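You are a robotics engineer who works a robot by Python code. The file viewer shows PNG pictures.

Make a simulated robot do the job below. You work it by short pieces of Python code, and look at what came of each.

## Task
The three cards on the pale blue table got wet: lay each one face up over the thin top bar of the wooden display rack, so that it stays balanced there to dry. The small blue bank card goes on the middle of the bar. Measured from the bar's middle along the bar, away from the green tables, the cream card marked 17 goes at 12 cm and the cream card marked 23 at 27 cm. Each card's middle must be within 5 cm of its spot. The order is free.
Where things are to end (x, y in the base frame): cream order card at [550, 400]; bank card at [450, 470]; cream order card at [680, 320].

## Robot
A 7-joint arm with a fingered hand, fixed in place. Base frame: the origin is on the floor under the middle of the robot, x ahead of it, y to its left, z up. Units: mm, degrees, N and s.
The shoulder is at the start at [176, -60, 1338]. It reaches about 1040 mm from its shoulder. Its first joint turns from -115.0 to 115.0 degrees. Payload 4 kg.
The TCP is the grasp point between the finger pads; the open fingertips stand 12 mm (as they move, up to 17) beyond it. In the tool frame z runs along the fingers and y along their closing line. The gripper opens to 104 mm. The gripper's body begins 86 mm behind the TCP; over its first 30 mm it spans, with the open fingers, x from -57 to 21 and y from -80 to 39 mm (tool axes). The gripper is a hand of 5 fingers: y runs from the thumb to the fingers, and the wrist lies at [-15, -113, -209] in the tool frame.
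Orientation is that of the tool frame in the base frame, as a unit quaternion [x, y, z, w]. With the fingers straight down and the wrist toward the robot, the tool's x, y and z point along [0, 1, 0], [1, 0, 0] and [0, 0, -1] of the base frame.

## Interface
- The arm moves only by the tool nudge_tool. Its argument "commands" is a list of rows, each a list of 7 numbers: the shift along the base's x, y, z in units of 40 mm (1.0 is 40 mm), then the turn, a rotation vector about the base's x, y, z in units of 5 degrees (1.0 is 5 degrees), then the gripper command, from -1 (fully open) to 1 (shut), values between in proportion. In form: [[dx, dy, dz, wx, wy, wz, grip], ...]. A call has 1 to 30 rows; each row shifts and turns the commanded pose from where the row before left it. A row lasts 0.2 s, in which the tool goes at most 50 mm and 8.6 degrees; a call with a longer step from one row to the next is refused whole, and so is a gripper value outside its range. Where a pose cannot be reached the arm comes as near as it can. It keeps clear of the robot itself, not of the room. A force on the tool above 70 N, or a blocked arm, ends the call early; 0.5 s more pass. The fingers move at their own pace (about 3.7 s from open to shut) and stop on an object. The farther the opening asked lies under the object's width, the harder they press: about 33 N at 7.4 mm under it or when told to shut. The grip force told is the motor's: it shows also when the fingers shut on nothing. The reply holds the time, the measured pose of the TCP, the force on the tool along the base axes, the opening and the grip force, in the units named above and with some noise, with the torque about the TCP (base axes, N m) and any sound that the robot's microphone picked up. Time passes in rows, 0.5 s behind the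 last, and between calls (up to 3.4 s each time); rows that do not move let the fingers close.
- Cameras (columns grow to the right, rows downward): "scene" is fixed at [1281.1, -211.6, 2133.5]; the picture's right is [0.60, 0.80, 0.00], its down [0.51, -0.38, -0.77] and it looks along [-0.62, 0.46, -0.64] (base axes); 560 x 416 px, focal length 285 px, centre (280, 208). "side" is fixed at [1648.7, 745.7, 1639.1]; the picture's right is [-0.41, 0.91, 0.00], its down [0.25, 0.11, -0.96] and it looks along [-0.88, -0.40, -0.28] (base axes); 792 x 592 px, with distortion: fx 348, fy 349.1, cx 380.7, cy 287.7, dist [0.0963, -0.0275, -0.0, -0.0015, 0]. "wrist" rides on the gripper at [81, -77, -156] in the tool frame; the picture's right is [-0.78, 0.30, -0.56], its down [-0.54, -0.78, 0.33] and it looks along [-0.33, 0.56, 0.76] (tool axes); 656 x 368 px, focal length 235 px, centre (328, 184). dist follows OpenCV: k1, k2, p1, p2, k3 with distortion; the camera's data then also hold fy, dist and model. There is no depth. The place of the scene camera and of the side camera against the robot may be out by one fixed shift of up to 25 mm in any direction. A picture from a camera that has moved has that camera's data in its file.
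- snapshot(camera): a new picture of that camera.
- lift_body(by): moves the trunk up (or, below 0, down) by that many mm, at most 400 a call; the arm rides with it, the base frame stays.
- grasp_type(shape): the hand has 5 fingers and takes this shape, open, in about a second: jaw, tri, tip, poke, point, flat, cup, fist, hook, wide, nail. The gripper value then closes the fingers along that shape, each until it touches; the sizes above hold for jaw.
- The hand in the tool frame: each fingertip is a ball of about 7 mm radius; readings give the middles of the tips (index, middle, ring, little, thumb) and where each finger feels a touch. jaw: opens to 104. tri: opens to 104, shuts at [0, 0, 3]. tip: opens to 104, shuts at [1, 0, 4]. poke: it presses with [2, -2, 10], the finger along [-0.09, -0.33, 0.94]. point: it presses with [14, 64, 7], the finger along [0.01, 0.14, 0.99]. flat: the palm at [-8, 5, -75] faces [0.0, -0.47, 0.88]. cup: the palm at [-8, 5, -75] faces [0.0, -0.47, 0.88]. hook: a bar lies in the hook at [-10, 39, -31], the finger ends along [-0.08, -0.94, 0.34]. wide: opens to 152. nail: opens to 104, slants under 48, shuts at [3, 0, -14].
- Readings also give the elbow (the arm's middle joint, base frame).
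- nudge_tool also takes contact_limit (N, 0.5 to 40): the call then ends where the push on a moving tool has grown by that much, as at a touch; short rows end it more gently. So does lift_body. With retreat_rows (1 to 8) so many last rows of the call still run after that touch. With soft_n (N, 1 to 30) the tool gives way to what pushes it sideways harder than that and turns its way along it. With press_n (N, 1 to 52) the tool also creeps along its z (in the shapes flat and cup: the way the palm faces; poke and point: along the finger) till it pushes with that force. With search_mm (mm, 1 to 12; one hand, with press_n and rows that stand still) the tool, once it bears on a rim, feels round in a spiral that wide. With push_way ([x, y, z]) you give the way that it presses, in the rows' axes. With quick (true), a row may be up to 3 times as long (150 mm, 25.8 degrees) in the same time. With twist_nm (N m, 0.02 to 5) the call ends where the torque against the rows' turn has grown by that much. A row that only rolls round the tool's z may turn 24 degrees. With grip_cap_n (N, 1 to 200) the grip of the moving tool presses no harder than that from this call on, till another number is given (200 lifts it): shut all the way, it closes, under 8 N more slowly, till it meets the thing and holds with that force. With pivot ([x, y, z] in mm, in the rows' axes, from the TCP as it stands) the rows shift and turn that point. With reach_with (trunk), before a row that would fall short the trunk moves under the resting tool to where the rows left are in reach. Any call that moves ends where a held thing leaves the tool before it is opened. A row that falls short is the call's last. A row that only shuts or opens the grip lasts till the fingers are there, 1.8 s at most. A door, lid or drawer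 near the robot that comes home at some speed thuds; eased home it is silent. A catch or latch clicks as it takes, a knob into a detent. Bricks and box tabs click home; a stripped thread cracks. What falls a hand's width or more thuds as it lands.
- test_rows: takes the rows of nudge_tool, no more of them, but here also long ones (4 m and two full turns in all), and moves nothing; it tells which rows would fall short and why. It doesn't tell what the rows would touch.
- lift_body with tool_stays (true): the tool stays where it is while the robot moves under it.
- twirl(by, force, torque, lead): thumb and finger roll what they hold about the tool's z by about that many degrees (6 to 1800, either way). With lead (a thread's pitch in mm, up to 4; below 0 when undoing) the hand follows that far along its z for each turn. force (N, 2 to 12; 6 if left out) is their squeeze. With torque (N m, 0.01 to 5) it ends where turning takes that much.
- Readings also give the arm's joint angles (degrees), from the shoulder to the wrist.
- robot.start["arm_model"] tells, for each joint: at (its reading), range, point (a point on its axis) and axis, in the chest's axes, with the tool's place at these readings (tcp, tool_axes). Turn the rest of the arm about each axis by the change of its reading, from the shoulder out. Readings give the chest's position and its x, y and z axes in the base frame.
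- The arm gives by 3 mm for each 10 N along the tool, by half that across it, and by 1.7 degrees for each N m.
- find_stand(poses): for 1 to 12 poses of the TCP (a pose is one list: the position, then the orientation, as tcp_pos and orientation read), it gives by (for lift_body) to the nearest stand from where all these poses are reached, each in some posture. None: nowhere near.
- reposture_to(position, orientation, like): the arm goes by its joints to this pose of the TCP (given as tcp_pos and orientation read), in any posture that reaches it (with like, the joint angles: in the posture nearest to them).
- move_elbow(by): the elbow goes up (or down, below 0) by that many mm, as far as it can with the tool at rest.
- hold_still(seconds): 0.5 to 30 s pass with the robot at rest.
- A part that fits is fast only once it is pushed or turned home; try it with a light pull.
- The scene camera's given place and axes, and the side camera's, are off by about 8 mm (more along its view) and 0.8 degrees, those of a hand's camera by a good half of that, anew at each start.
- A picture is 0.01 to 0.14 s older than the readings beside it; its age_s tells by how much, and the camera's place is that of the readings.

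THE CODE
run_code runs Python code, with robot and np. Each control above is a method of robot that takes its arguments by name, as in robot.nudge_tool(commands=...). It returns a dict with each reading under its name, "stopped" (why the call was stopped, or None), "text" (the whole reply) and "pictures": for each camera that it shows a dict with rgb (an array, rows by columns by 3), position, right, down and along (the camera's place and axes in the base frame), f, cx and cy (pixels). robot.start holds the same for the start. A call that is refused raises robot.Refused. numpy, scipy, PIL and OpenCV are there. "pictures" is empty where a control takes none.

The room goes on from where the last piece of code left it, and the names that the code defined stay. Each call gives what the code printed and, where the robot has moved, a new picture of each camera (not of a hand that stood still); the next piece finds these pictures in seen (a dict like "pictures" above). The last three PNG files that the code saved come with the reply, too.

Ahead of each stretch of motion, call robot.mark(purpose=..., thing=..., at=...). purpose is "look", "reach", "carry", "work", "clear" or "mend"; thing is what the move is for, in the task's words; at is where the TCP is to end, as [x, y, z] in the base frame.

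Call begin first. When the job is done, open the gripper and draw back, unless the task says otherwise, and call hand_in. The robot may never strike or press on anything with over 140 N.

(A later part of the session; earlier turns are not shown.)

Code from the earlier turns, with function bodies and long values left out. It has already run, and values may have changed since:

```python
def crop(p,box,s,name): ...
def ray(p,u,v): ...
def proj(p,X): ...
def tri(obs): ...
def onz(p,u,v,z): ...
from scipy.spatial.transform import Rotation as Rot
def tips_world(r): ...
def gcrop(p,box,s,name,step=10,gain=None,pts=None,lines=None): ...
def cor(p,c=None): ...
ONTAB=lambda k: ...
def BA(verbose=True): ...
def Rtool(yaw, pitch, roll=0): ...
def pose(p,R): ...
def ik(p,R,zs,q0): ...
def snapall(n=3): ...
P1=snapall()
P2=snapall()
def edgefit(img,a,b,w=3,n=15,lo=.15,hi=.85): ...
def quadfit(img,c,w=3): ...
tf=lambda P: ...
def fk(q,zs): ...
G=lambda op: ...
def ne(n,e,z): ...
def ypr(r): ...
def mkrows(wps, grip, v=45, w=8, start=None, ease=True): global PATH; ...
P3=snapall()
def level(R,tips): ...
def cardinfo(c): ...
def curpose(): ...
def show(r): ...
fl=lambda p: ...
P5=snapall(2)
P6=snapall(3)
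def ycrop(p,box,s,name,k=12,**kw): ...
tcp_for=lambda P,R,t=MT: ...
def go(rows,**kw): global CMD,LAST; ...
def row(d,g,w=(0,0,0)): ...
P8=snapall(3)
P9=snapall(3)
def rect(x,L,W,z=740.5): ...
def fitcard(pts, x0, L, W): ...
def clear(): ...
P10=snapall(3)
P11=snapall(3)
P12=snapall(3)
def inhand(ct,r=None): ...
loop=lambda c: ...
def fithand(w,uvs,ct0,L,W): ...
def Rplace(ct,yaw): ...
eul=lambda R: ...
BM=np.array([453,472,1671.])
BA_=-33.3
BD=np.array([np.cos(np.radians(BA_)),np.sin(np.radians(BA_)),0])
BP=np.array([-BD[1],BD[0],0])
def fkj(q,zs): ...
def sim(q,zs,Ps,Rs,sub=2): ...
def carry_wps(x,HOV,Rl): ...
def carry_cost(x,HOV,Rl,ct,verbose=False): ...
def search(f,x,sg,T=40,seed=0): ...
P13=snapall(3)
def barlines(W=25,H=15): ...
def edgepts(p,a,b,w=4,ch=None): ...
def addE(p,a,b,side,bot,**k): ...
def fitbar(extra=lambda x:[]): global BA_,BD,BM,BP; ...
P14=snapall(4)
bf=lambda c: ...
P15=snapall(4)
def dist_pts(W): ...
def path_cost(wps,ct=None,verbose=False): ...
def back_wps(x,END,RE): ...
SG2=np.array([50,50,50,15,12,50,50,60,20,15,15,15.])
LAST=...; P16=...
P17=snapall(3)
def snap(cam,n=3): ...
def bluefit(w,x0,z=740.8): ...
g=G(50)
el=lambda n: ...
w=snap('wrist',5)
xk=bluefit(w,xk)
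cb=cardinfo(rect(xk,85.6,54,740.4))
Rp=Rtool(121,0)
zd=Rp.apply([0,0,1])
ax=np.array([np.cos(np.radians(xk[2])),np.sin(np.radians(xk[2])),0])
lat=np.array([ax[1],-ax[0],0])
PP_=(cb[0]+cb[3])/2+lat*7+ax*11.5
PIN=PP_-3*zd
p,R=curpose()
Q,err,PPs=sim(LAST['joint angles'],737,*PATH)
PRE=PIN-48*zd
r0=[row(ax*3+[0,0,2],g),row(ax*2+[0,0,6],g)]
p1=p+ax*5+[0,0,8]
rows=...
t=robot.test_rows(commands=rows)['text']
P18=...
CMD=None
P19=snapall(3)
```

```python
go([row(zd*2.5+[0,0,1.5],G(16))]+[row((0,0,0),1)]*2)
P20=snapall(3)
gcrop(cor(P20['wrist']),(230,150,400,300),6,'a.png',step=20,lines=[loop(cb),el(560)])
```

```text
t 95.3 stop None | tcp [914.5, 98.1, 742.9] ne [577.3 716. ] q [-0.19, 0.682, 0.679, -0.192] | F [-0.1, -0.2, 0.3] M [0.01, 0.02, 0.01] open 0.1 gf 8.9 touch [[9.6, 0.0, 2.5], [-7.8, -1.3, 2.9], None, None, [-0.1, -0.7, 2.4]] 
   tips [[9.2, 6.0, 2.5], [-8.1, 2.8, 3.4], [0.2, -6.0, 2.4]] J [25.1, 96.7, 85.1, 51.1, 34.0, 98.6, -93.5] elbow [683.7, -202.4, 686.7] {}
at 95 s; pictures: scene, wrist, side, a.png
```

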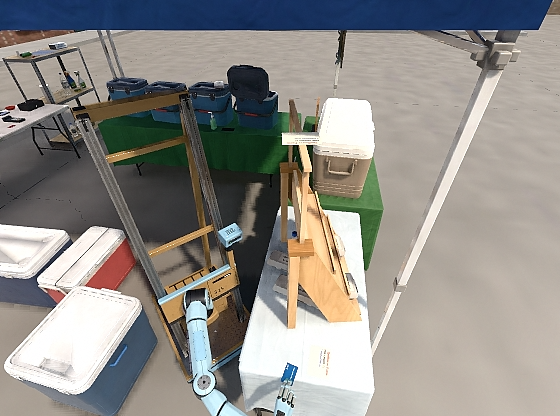

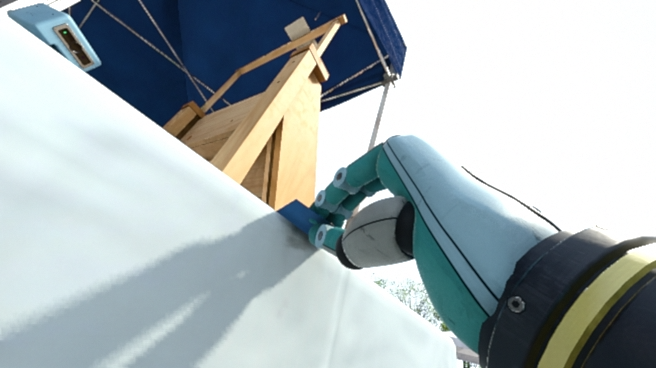

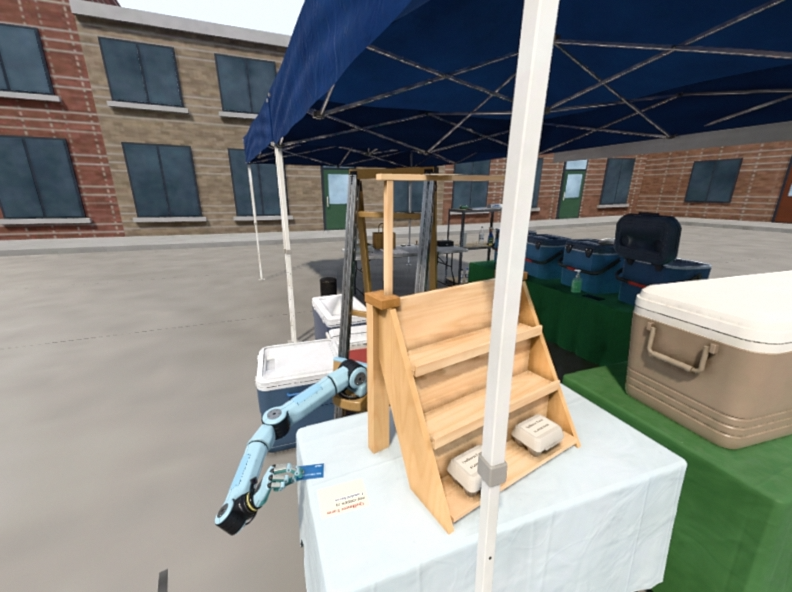

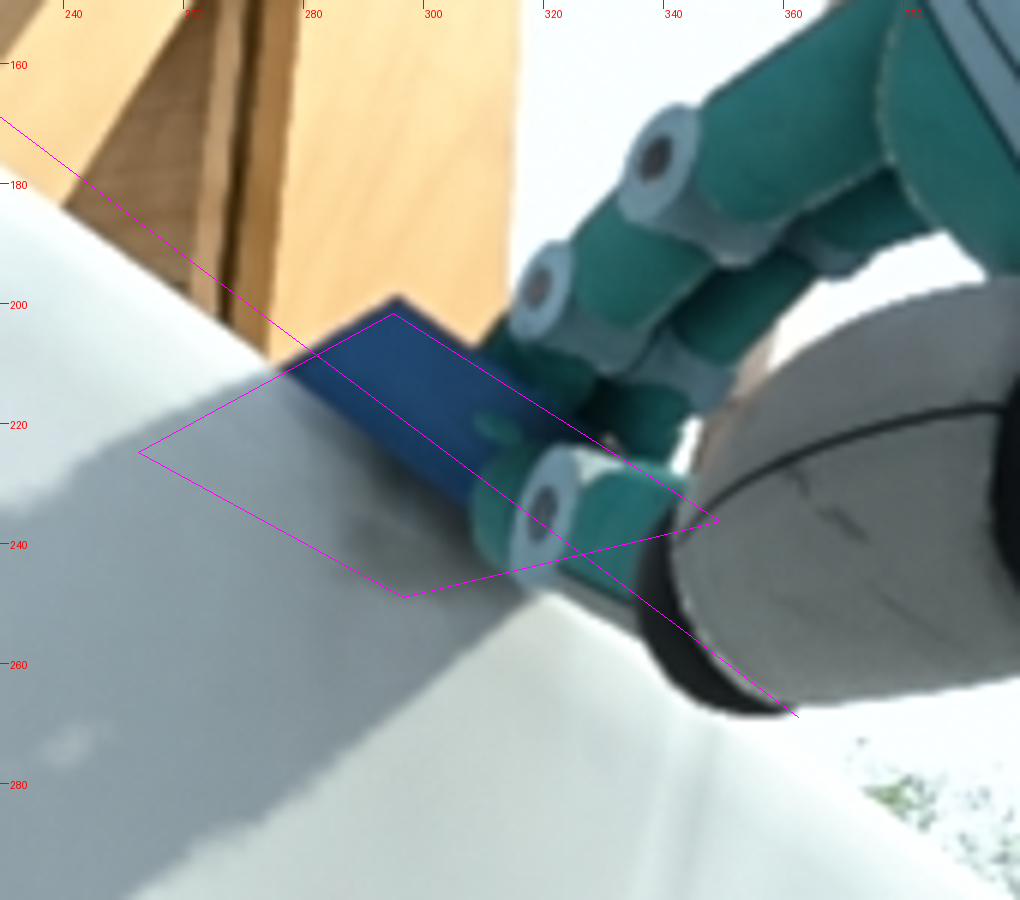

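```python
CMD=None
robot.mark(purpose='carry',thing='bank card',at=fl(BM-BP*36))
p,R=curpose(); cb_t=R.inv().apply(cb-p); print(cb_t.round(1))
go(mkrows([(p+[0,0,50],R),((850,85,860),Rtool(108,0))],1,v=25))
P21=snapall(4)
c=inhand(cb_t)
gcrop(cor(P21['wrist']),(220,170,380,290),7,'a.png',step=10,pts=c)
gcrop(cor(P21['side']),(260,395,350,460),10,'b.png',pts=c)
# mean camera mount in the tool frame
ws=[P['wrist'] for P in (P1,P2,P3,P5,P6,P8,P9,P10,P11,P12,P13,P14,P15,P16,P17,P18,P19,P20,P21)]
WT=dict(ws[-1]);
for k in('right','down','along'): WT[k]=np.mean([Rot.from_quat(w['r']['orientation']).inv().apply(w[k]) for w in ws],0)
WT['position']=np.mean([Rot.from_quat(w['r']['orientation']).inv().apply(w['position']-w['r']['tcp_pos']) for w in ws],0)
WT['r']={'tcp_pos':[0,0,0],'orientation':[0,0,0,1]};print({k:WT[k].round(3) for k in('position','right','down','along')})
```

```text
[[ 32.4  -2.7  -9.7]
 [ 35.3  -2.4  75.8]
 [-18.7  -2.2  77.6]
 [-21.6  -2.4  -7.9]]
t 97.6 stop None | tcp [849.9, 88.3, 859.8] ne [538.5 663.4] q [-0.109, 0.698, 0.699, -0.109] | F [1.0, -0.4, 0.2] M [0.0, -0.01, -0.02] open 0.1 gf 9.1 touch [[9.6, 1.3, 3.4], [-8.6, -1.7, 2.5], None, None, [-0.4, 0.0, 2.0]] 
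   tips [[9.2, 6.0, 2.5], [-8.1, 2.8, 3.4], [0.2, -6.0, 2.4]] J [43.9, 90.3, 91.7, 85.5, 38.7, 70.2, -103.7] elbow [618.1, -325.0, 736.5] {}
{'position': array([  81.026,  -77.424, -155.756]), 'right': array([-0.776,  0.296, -0.556]), 'down': array([-0.535, -0.777,  0.333]), 'along': array([-0.334,  0.556,  0.761])}
at 98 s; pictures: scene, wrist, side, a.png, b.png
```

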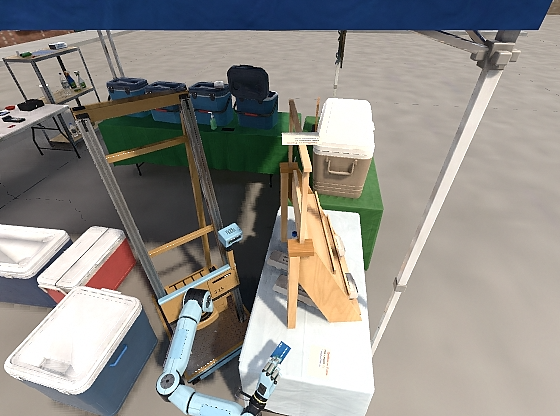

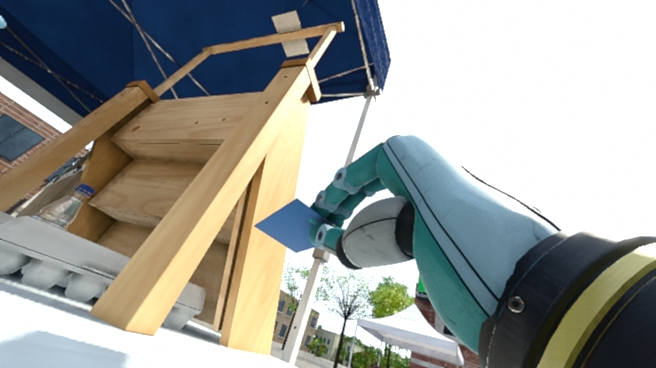

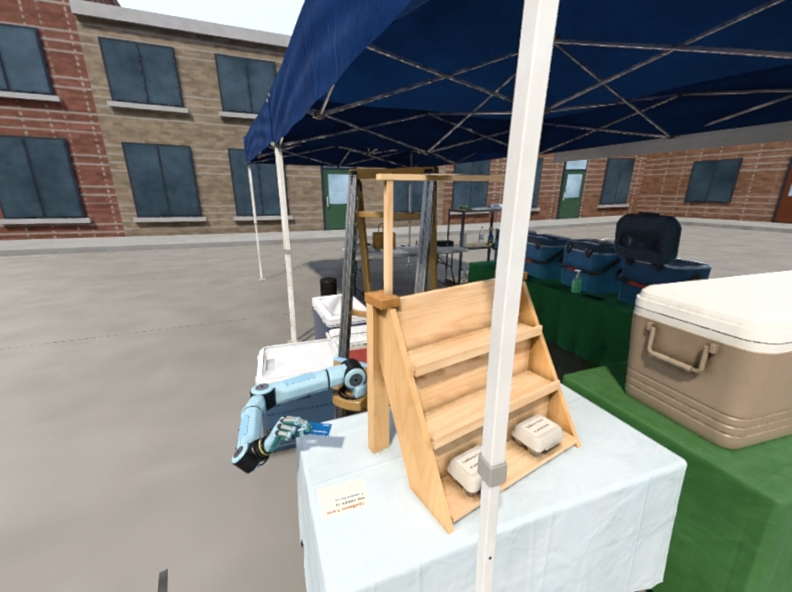

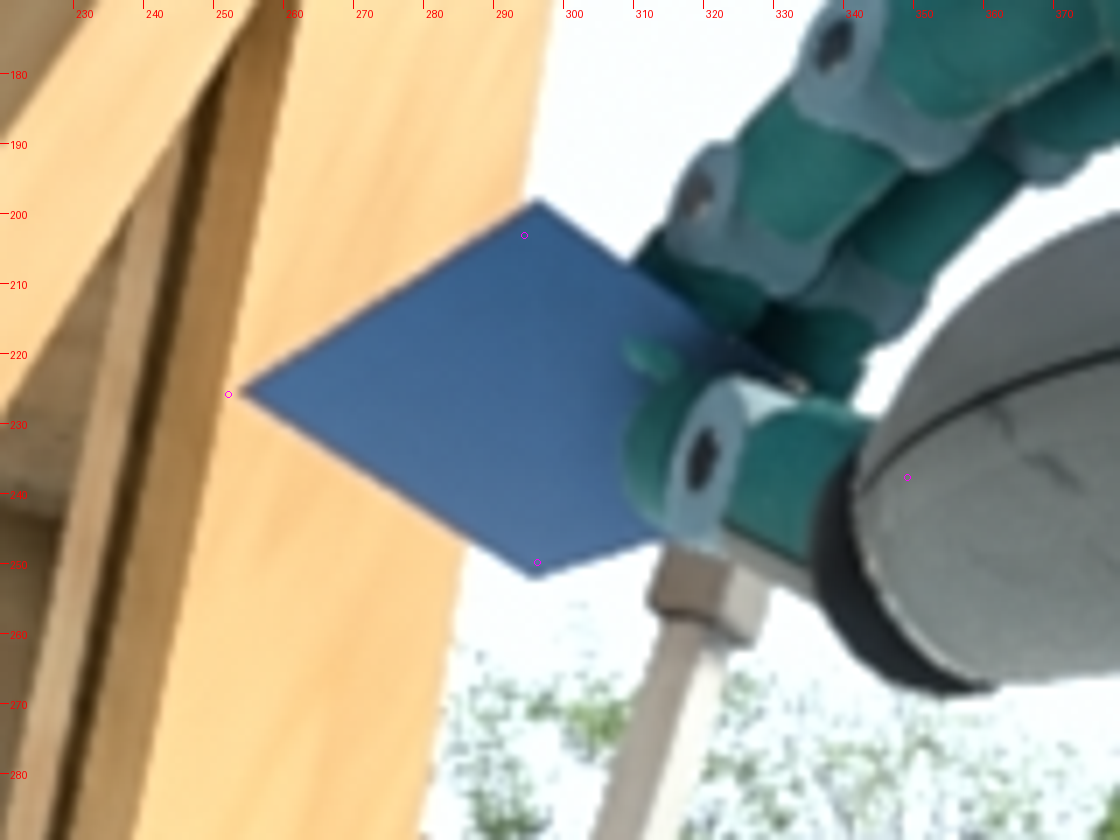

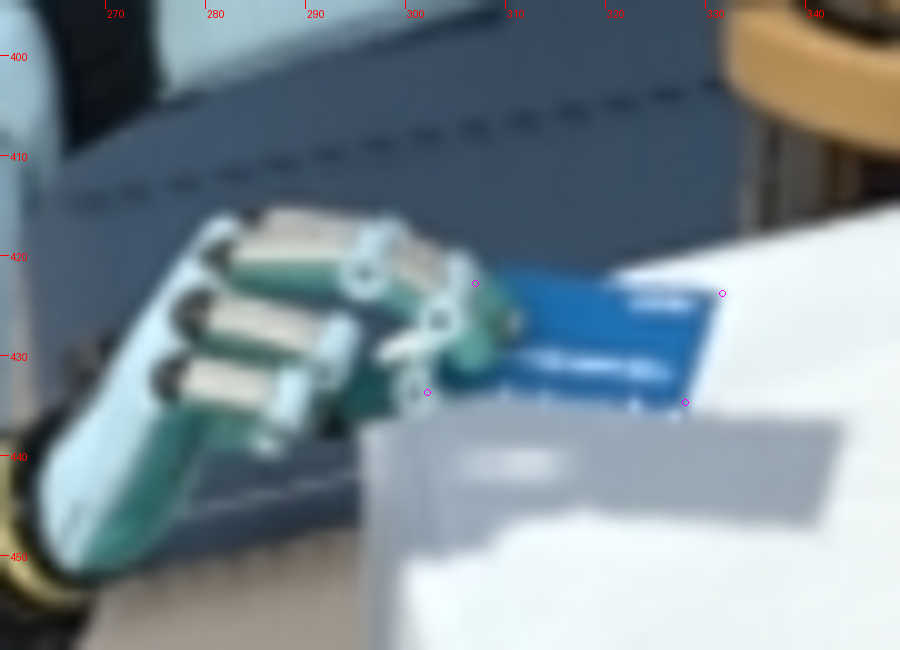

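```python
cb_t=fithand(WT,[('c0',(296.4,197.5)),('c1',(253,225.3)),('c2',(295.7,252.5)),(2,(313,247.3)),(3,(309,206.8)),(3,(332,222.5))],cb_t,85.2,53.6)
LAST=robot.lift_body(by=300); CMD=None; show(LAST)
Rl=Rplace(cb_t,BA_+90);TL=BM-BD*3-Rl.apply(cb_t.mean(0));print(eul(Rl),TL)
HOV=TL-BP*16+[0,0,22]
def carry2(x,HOV,Rl): return [(x[0:3],Rtool(x[3],x[4])),(x[5:8],Rtool(x[8],x[9])),(HOV-BP*x[10]+BD*x[11]+[0,0,10],Rl),(HOV,Rl)]
x0=np.array([900,-120,1600,55,8,720,80,1740,10,0,80,40.])
f=lambda x:path_cost(carry2(x,HOV,Rl),cb_t);print(f(x0))
xc2=search(f,x0,SG2*.6,T=50)
path_cost(carry2(xc2,HOV,Rl),cb_t,True)
rows=mkrows(carry2(xc2,HOV,Rl),1);print(robot.test_rows(commands=rows[:30])['text'])
```

```text
res [ 0.1 -0.1  0.1  0.3  0.1 -0.1  0.4 -0.3  0.5 -0.2  0.1  0.1 -0. ]
[[ 33.3   2.2  -9.4]
 [ 35.4  -2.4  75.7]
 [-18.   -5.8  76.8]
 [-20.2  -1.2  -8.2]] mid [ 7.6 -1.8 33.7]
t 102.2 stop None | tcp [850.8, 87.2, 1159.3] ne [539.9 663.3] q [-0.109, 0.698, 0.699, -0.109] | F [0.1, 1.3, -0.9] M [0.02, 0.02, -0.01] open 0.1 gf 8.6 touch [[8.7, 0.7, 3.8], [-7.5, -1.5, 4.0], None, None, [0.2, -1.2, 2.5]] 
   tips [[9.2, 6.0, 2.5], [-8.1, 2.8, 3.4], [0.2, -6.0, 2.4]] J [36.9, 93.5, 96.5, 71.2, 31.7, 74.2, -95.8] elbow [593.1, -285.1, 1015.8] {}
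[55.4 -3.1 -3.6] [ 440.4428381   446.08821362 1671.27339206]
2103.962350329666
2561 576.7133241291685 [ 974.  124. 1502.   62.   19.  589.  299. 1867.   43.  -10.    3.  -27.]
rows 26 err 0.0 marg [ 72.  43.  19.  58. 122.  41.  76.]
[[ 851   87 1159  108    0    0   37   94   96   71   32   74  -96  104]
 [ 857   89 1178  105    1    0   37   92   97   71   32   71  -96  108]
 [ 868   93 1212  101    3    1   38   88   98   71   33   66  -95  117]
 [ 889  105 1297   90    6    2   39   80  101   72   35   53  -95  134]
 [ 898  120 1383   80   10    1   40   71  103   72   37   40  -94  145]
 [ 894  139 1470   70   11    1   40   62  105   71   39   29  -92  165]
 [ 872  161 1552   62   11    0   40   53  106   69   40   18  -90  145]
 [ 832  187 1627   56    8   -1   40   46  110   69   42    8  -89  104]
 [ 776  214 1690   52    4   -1   39   42  116   69   42   -3  -90   48]
 [ 713  244 1744   49    0   -1   36   39  122   69   39  -13  -91   53]
 [ 645  279 1788   47   -4   -1   32   33  125   68   36  -22  -90   94]
 [ 571  321 1811   47   -7   -1   27   28  125   68   34  -29  -88   78]
 [ 502  369 1788   49   -7   -2   25   25  127   74   32  -36  -84   62]
 [ 447  414 1735   53   -5   -3   23   25  128   83   30  -42  -80   38]
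 [ 432  433 1693   55   -3   -4   21   27  127   89   28  -45  -76   22]]
every row is in reach
fingertips at the last pose, as now bent (base frame): [[424.0, 441.0, 1699.0], [438.0, 431.0, 1698.0], [414.0, 365.0, 1687.0], [421.0, 354.0, 1687.0], [432.0, 435.0, 1687.0]]
at 102 s; pictures: scene, wrist, side
```

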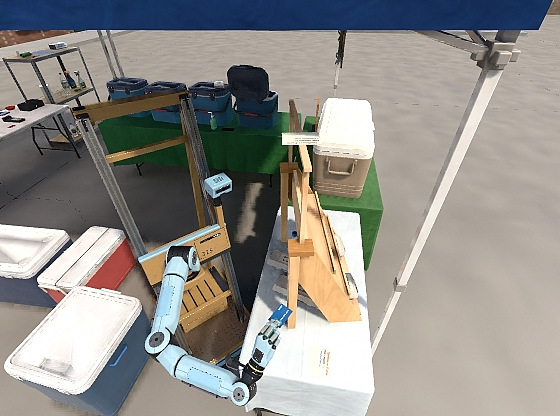

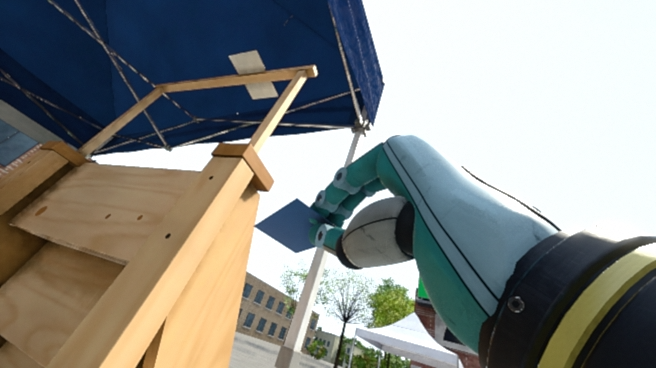

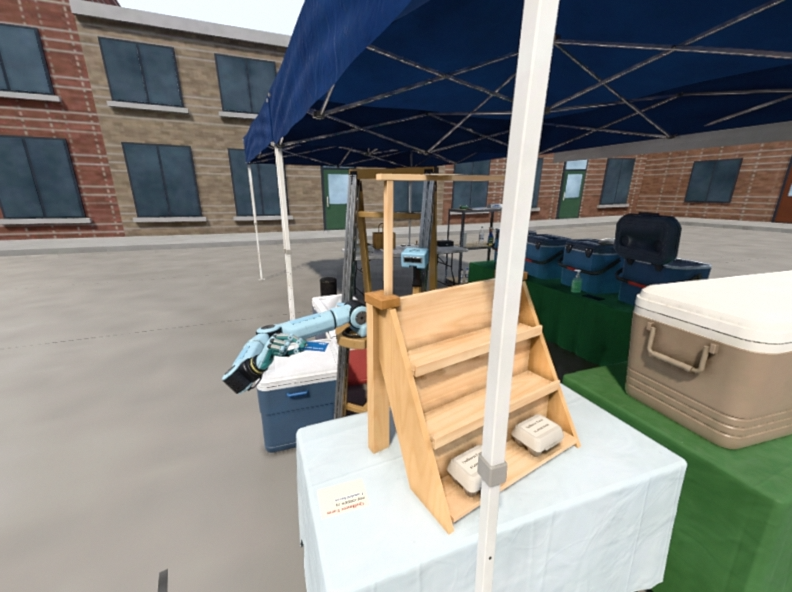

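```python
robot.mark(purpose='carry',thing='bank card',at=fl(TL))
go(rows)
P22=snapall(4)
c=inhand(cb_t);print(bf(c),bf(c.mean(0)))
def barlines(W=25,H=15): return [[BM+BD*s+BP*o+[0,0,-h] for s in np.linspace(-200,330,24)] for o,h in((-W/2,0),(-W/2,H),(W/2,H))]
gcrop(cor(P22['wrist']),(180,120,420,340),5,'a.png',step=20,lines=barlines(),pts=c)
gcrop(cor(P22['scene']),(265,100,335,150),14,'b.png',pts=c)
gcrop(cor(P22['side']),(420,150,510,200),11,'c.png',pts=c)
```

```text
t 108.0 stop None | tcp [432.1, 432.5, 1691.3] ne [ -0.3 611.4] q [0.183, 0.662, 0.687, 0.238] | F [-0.3, -0.6, 0.3] M [-0.01, 0.05, 0.0] open 0.1 gf 8.8 touch [[9.4, 1.6, 2.5], [-7.5, 0.0, 3.8], None, None, [0.1, -1.0, 3.0]] 
   tips [[9.0, 6.3, 4.4], [-7.7, 5.6, 3.9], [0.2, -6.0, 2.4]] J [21.2, 26.7, 127.7, 90.0, 27.2, -45.9, -76.3] elbow [400.4, -90.8, 1427.4] {}
[[-29.3 -58.6  20. ]
 [-29.4  26.6  20.2]
 [ 24.2  26.7  20.2]
 [ 24.3 -58.5  20. ]] [ -2.5 -15.9  20.1]
at 108 s; pictures: scene, wrist, side, a.png, b.png, c.png
```

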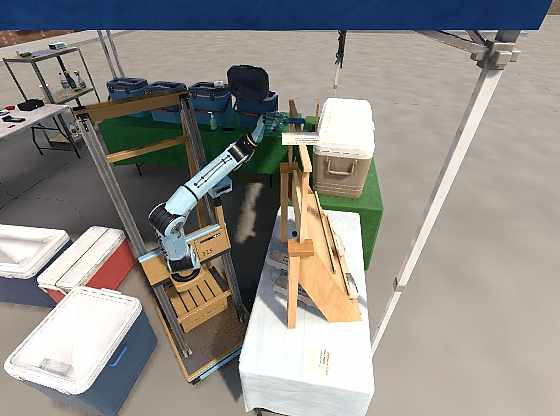

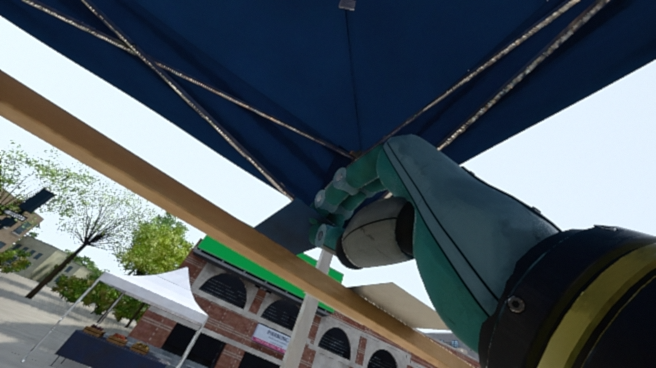

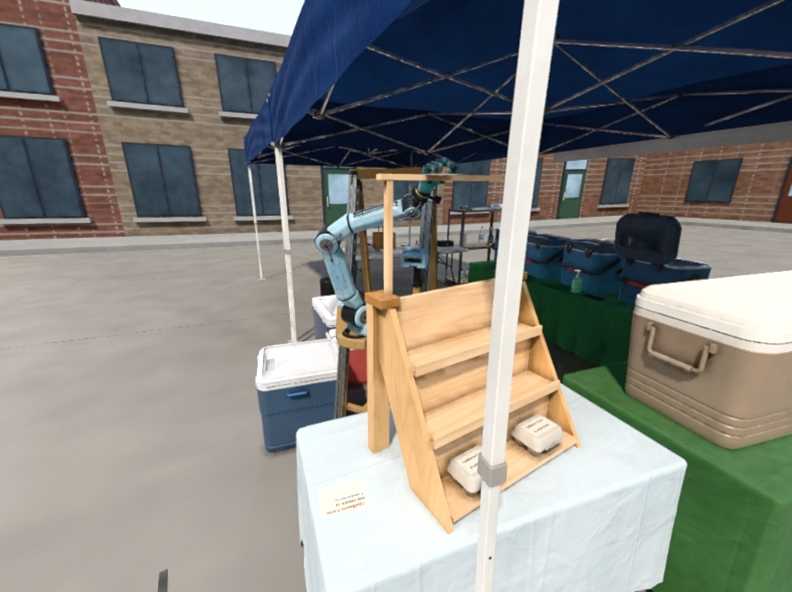

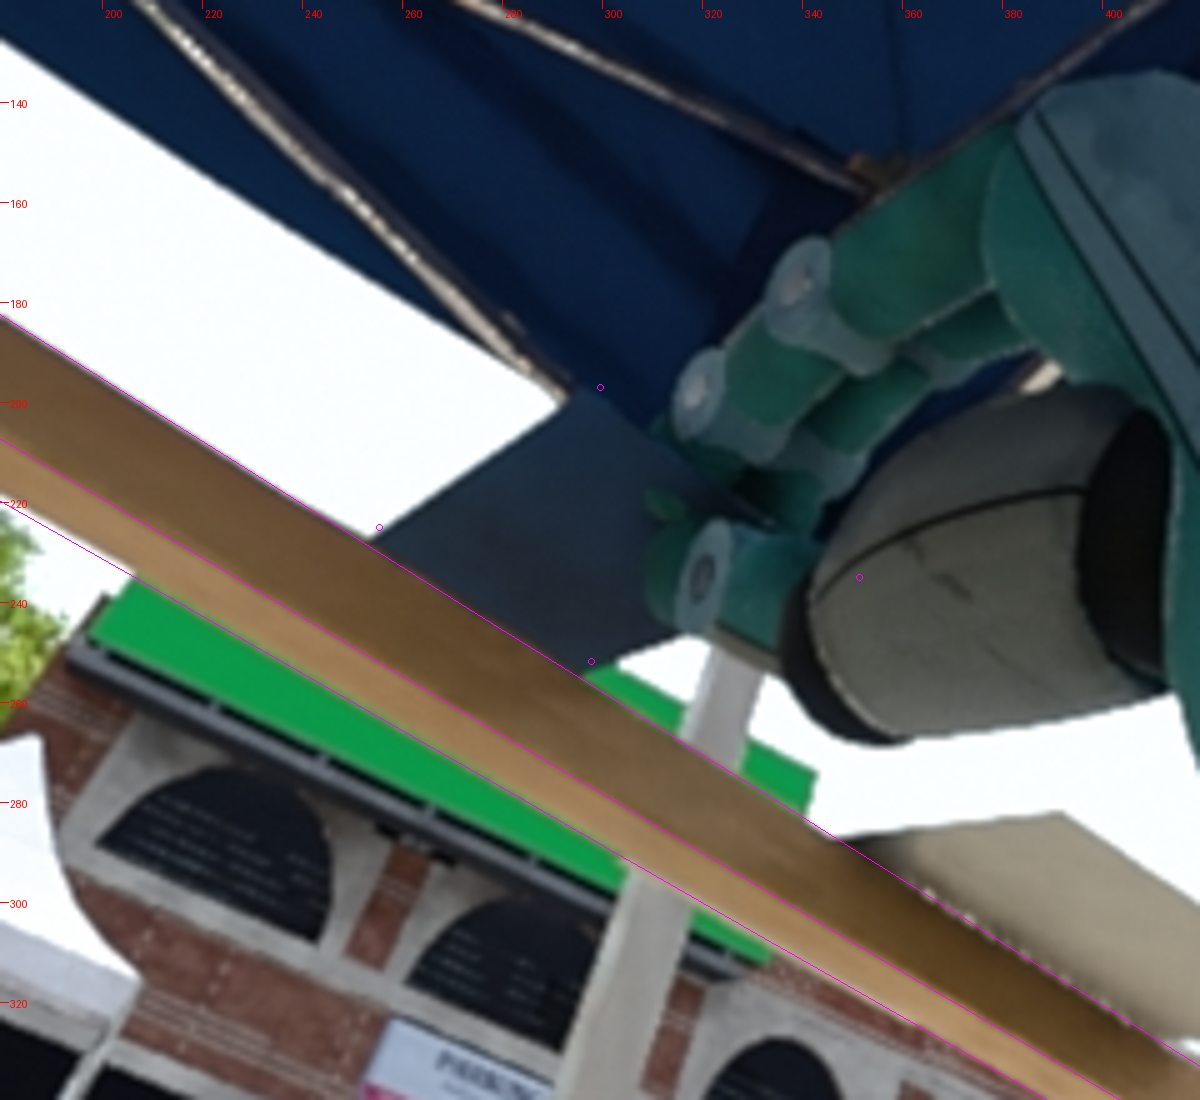

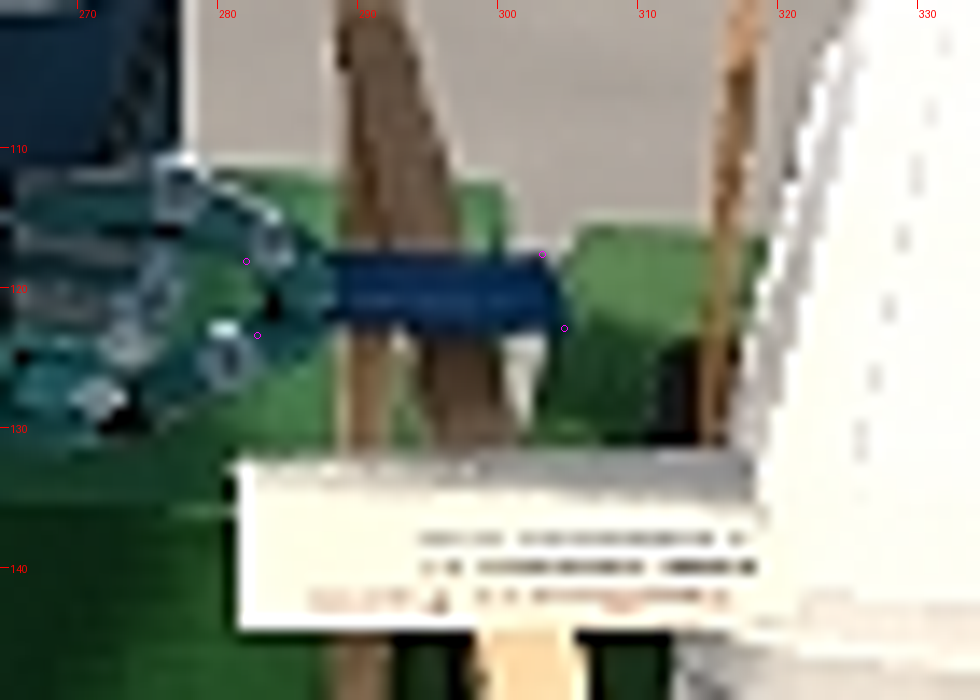

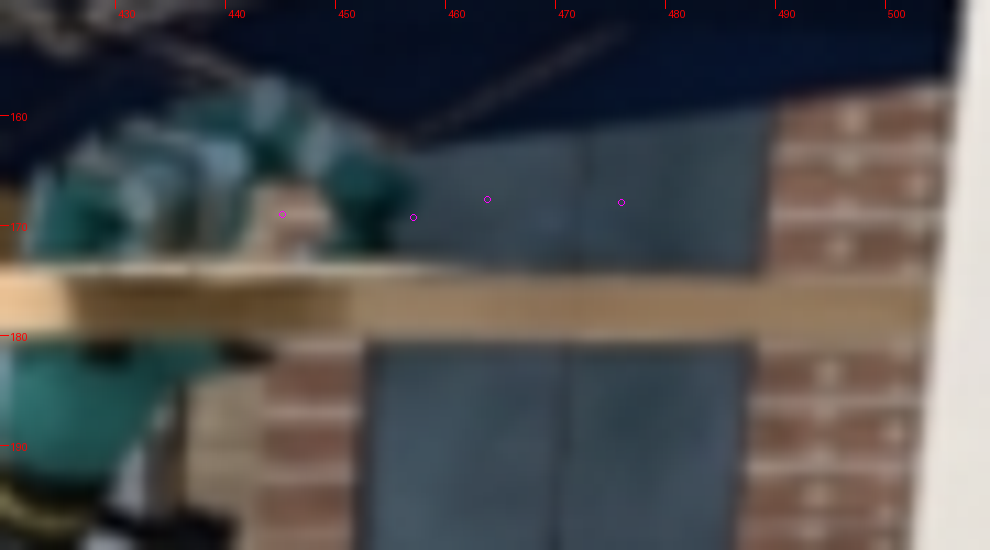

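```python
cb_t=fithand(WT,[('c0',(296.8,196.7)),(0,(256,225.8)),(0,(290,201.7)),(2,(298,253.8)),(2,(314,247))],cb_t,85.2,53.6)
Rl=Rplace(cb_t,BA_+90);TL=BM-BD*9-BP*1.0+[0,0,.5]-Rl.apply(cb_t.mean(0));print(eul(Rl),TL)
go(mkrows([(TL+[0,0,14]-BP*3,Rl),(TL+[0,0,4],Rl)],1,v=8))
P23=snapall(4)
c=inhand(cb_t);print(bf(c),bf(c.mean(0)))
gcrop(cor(P23['wrist']),(180,120,420,340),5,'a.png',step=20,lines=barlines(),pts=c)
gcrop(cor(P23['scene']),(275,108,320,140),22,'b.png',pts=c,gain=(0,180))
```

```text
res [ 0.   0.   0.  -0.1  0.1 -0.1  0.1  0.1 -0.2 -0.2]
[[ 33.7   2.  -10.6]
 [ 36.5  -8.4  73.9]
 [-17.1  -9.4  75.5]
 [-19.9   1.1  -9. ]] mid [ 8.3 -3.7 32.5]
[54.9 -7.1 -0.8] [ 435.8092632   449.1568314  1671.10904072]
t 110.1 stop None | tcp [435.4, 449.5, 1673.8] ne [-10.  625.7] q [0.196, 0.631, 0.714, 0.232] | F [0.1, 0.3, -0.4] M [0.02, -0.02, -0.04] open 0.1 gf 8.9 touch [[8.1, 1.3, 2.5], [-8.6, -0.5, 2.8], None, None, [0.4, -1.6, 2.9]] 
   tips [[9.0, 6.3, 4.4], [-7.7, 5.6, 3.9], [0.2, -6.0, 2.4]] J [15.5, 26.6, 121.0, 92.3, 19.0, -52.9, -67.7] elbow [404.1, -71.1, 1426.6] {}
[[-36.3 -43.5   3.2]
 [-36.2  41.7   3.5]
 [ 17.4  41.6   3.5]
 [ 17.3 -43.6   3.1]] [-9.5 -0.9  3.3]
at 110 s; pictures: scene, wrist, side, a.png, b.png
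```

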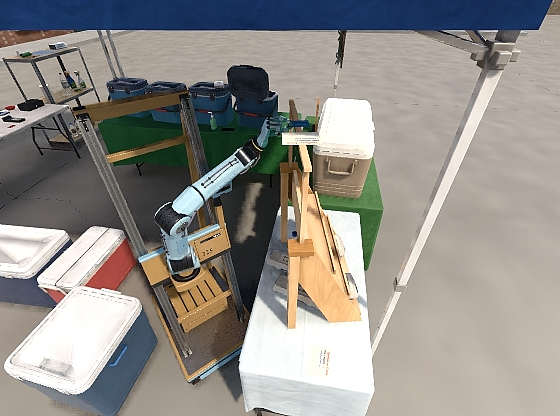

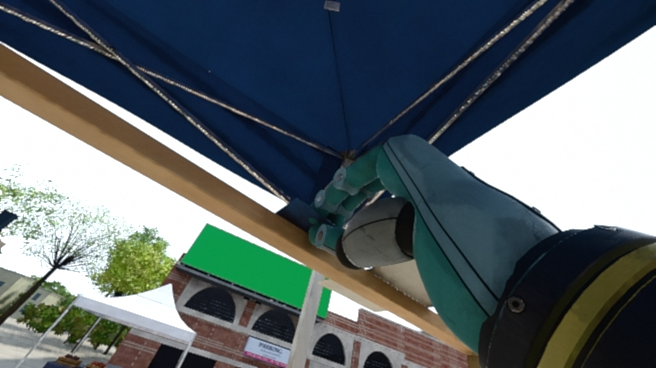

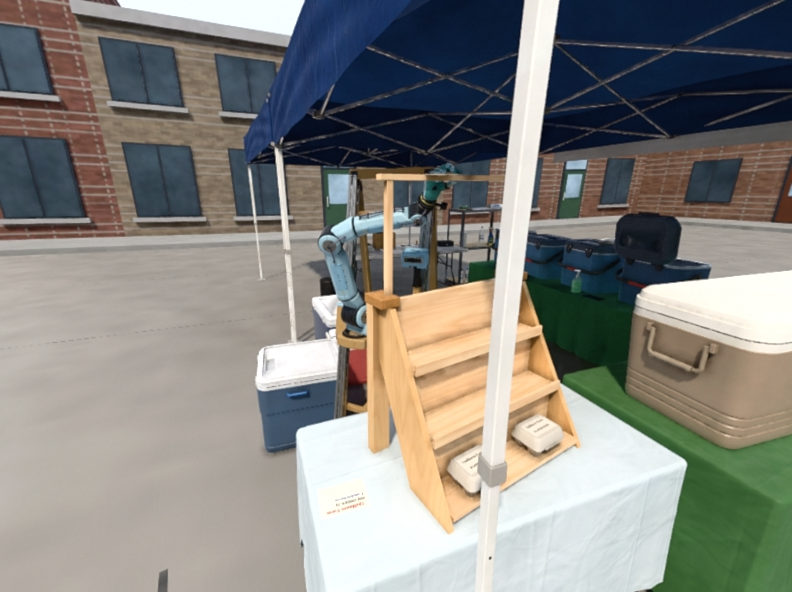

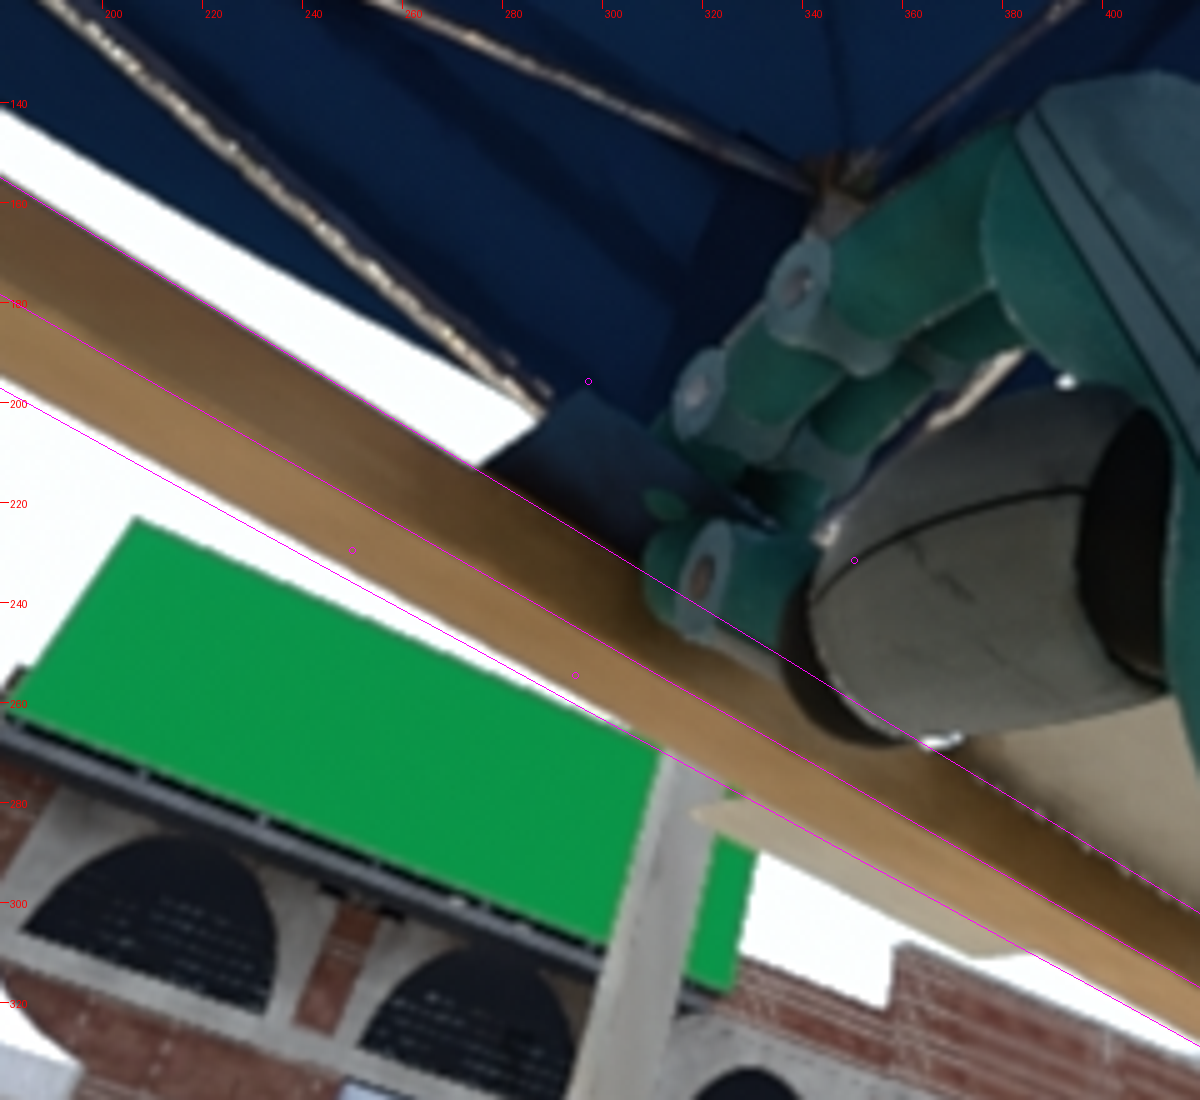

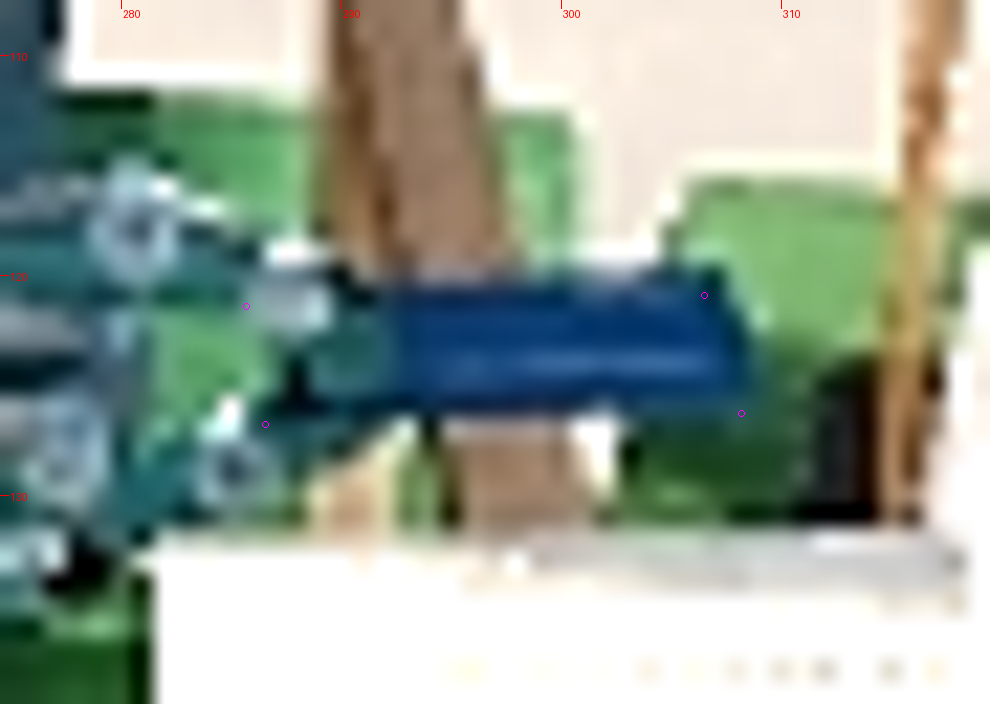

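```python
go([row([0,0,-1.5],1)]*2)
robot.mark(purpose='clear',thing='bank card',at=fl(TL-BP*60))
go([row((0,0,0),G(30))])
P24=snapall(4)
c=inhand(cb_t);print(bf(c.mean(0)))
gcrop(cor(P24['wrist']),(180,120,420,340),5,'a.png',step=20,pts=c)
gcrop(cor(P24['scene']),(275,108,320,140),22,'b.png',pts=c,gain=(0,180))
```

```text
t 110.8 stop None | tcp [434.9, 448.5, 1673.3] ne [ -9.6 624.7] q [0.197, 0.631, 0.714, 0.233] | F [-0.2, 0.2, 0.1] M [0.0, 0.0, 0.01] open 0.1 gf 8.8 touch [[8.8, 0.8, 3.0], [-7.8, 0.0, 3.4], None, None, [0.1, -1.4, 2.6]] 
   tips [[9.0, 6.3, 4.4], [-7.7, 5.6, 3.9], [0.2, -6.0, 2.4]] J [15.7, 26.7, 121.2, 92.6, 19.0, -53.1, -67.8] elbow [405.5, -72.4, 1424.4] {}
t 112.8 stop None | tcp [434.9, 448.5, 1673.3] ne [ -9.6 624.7] q [0.197, 0.631, 0.713, 0.233] | F [0.8, 0.4, 0.8] M [-0.03, -0.01, 0.01] open 31.3 gf 0.0 touch None 
   tips [[9.6, 22.1, 4.4], [-8.4, 21.6, 4.5], [-0.2, -22.4, 2.8]] J [15.7, 26.7, 121.2, 92.6, 19.0, -53.1, -67.8] elbow [405.5, -72.4, 1424.4] {}
[-9.2 -2.   2.8]
at 113 s; pictures: scene, wrist, side, a.png, b.png
```

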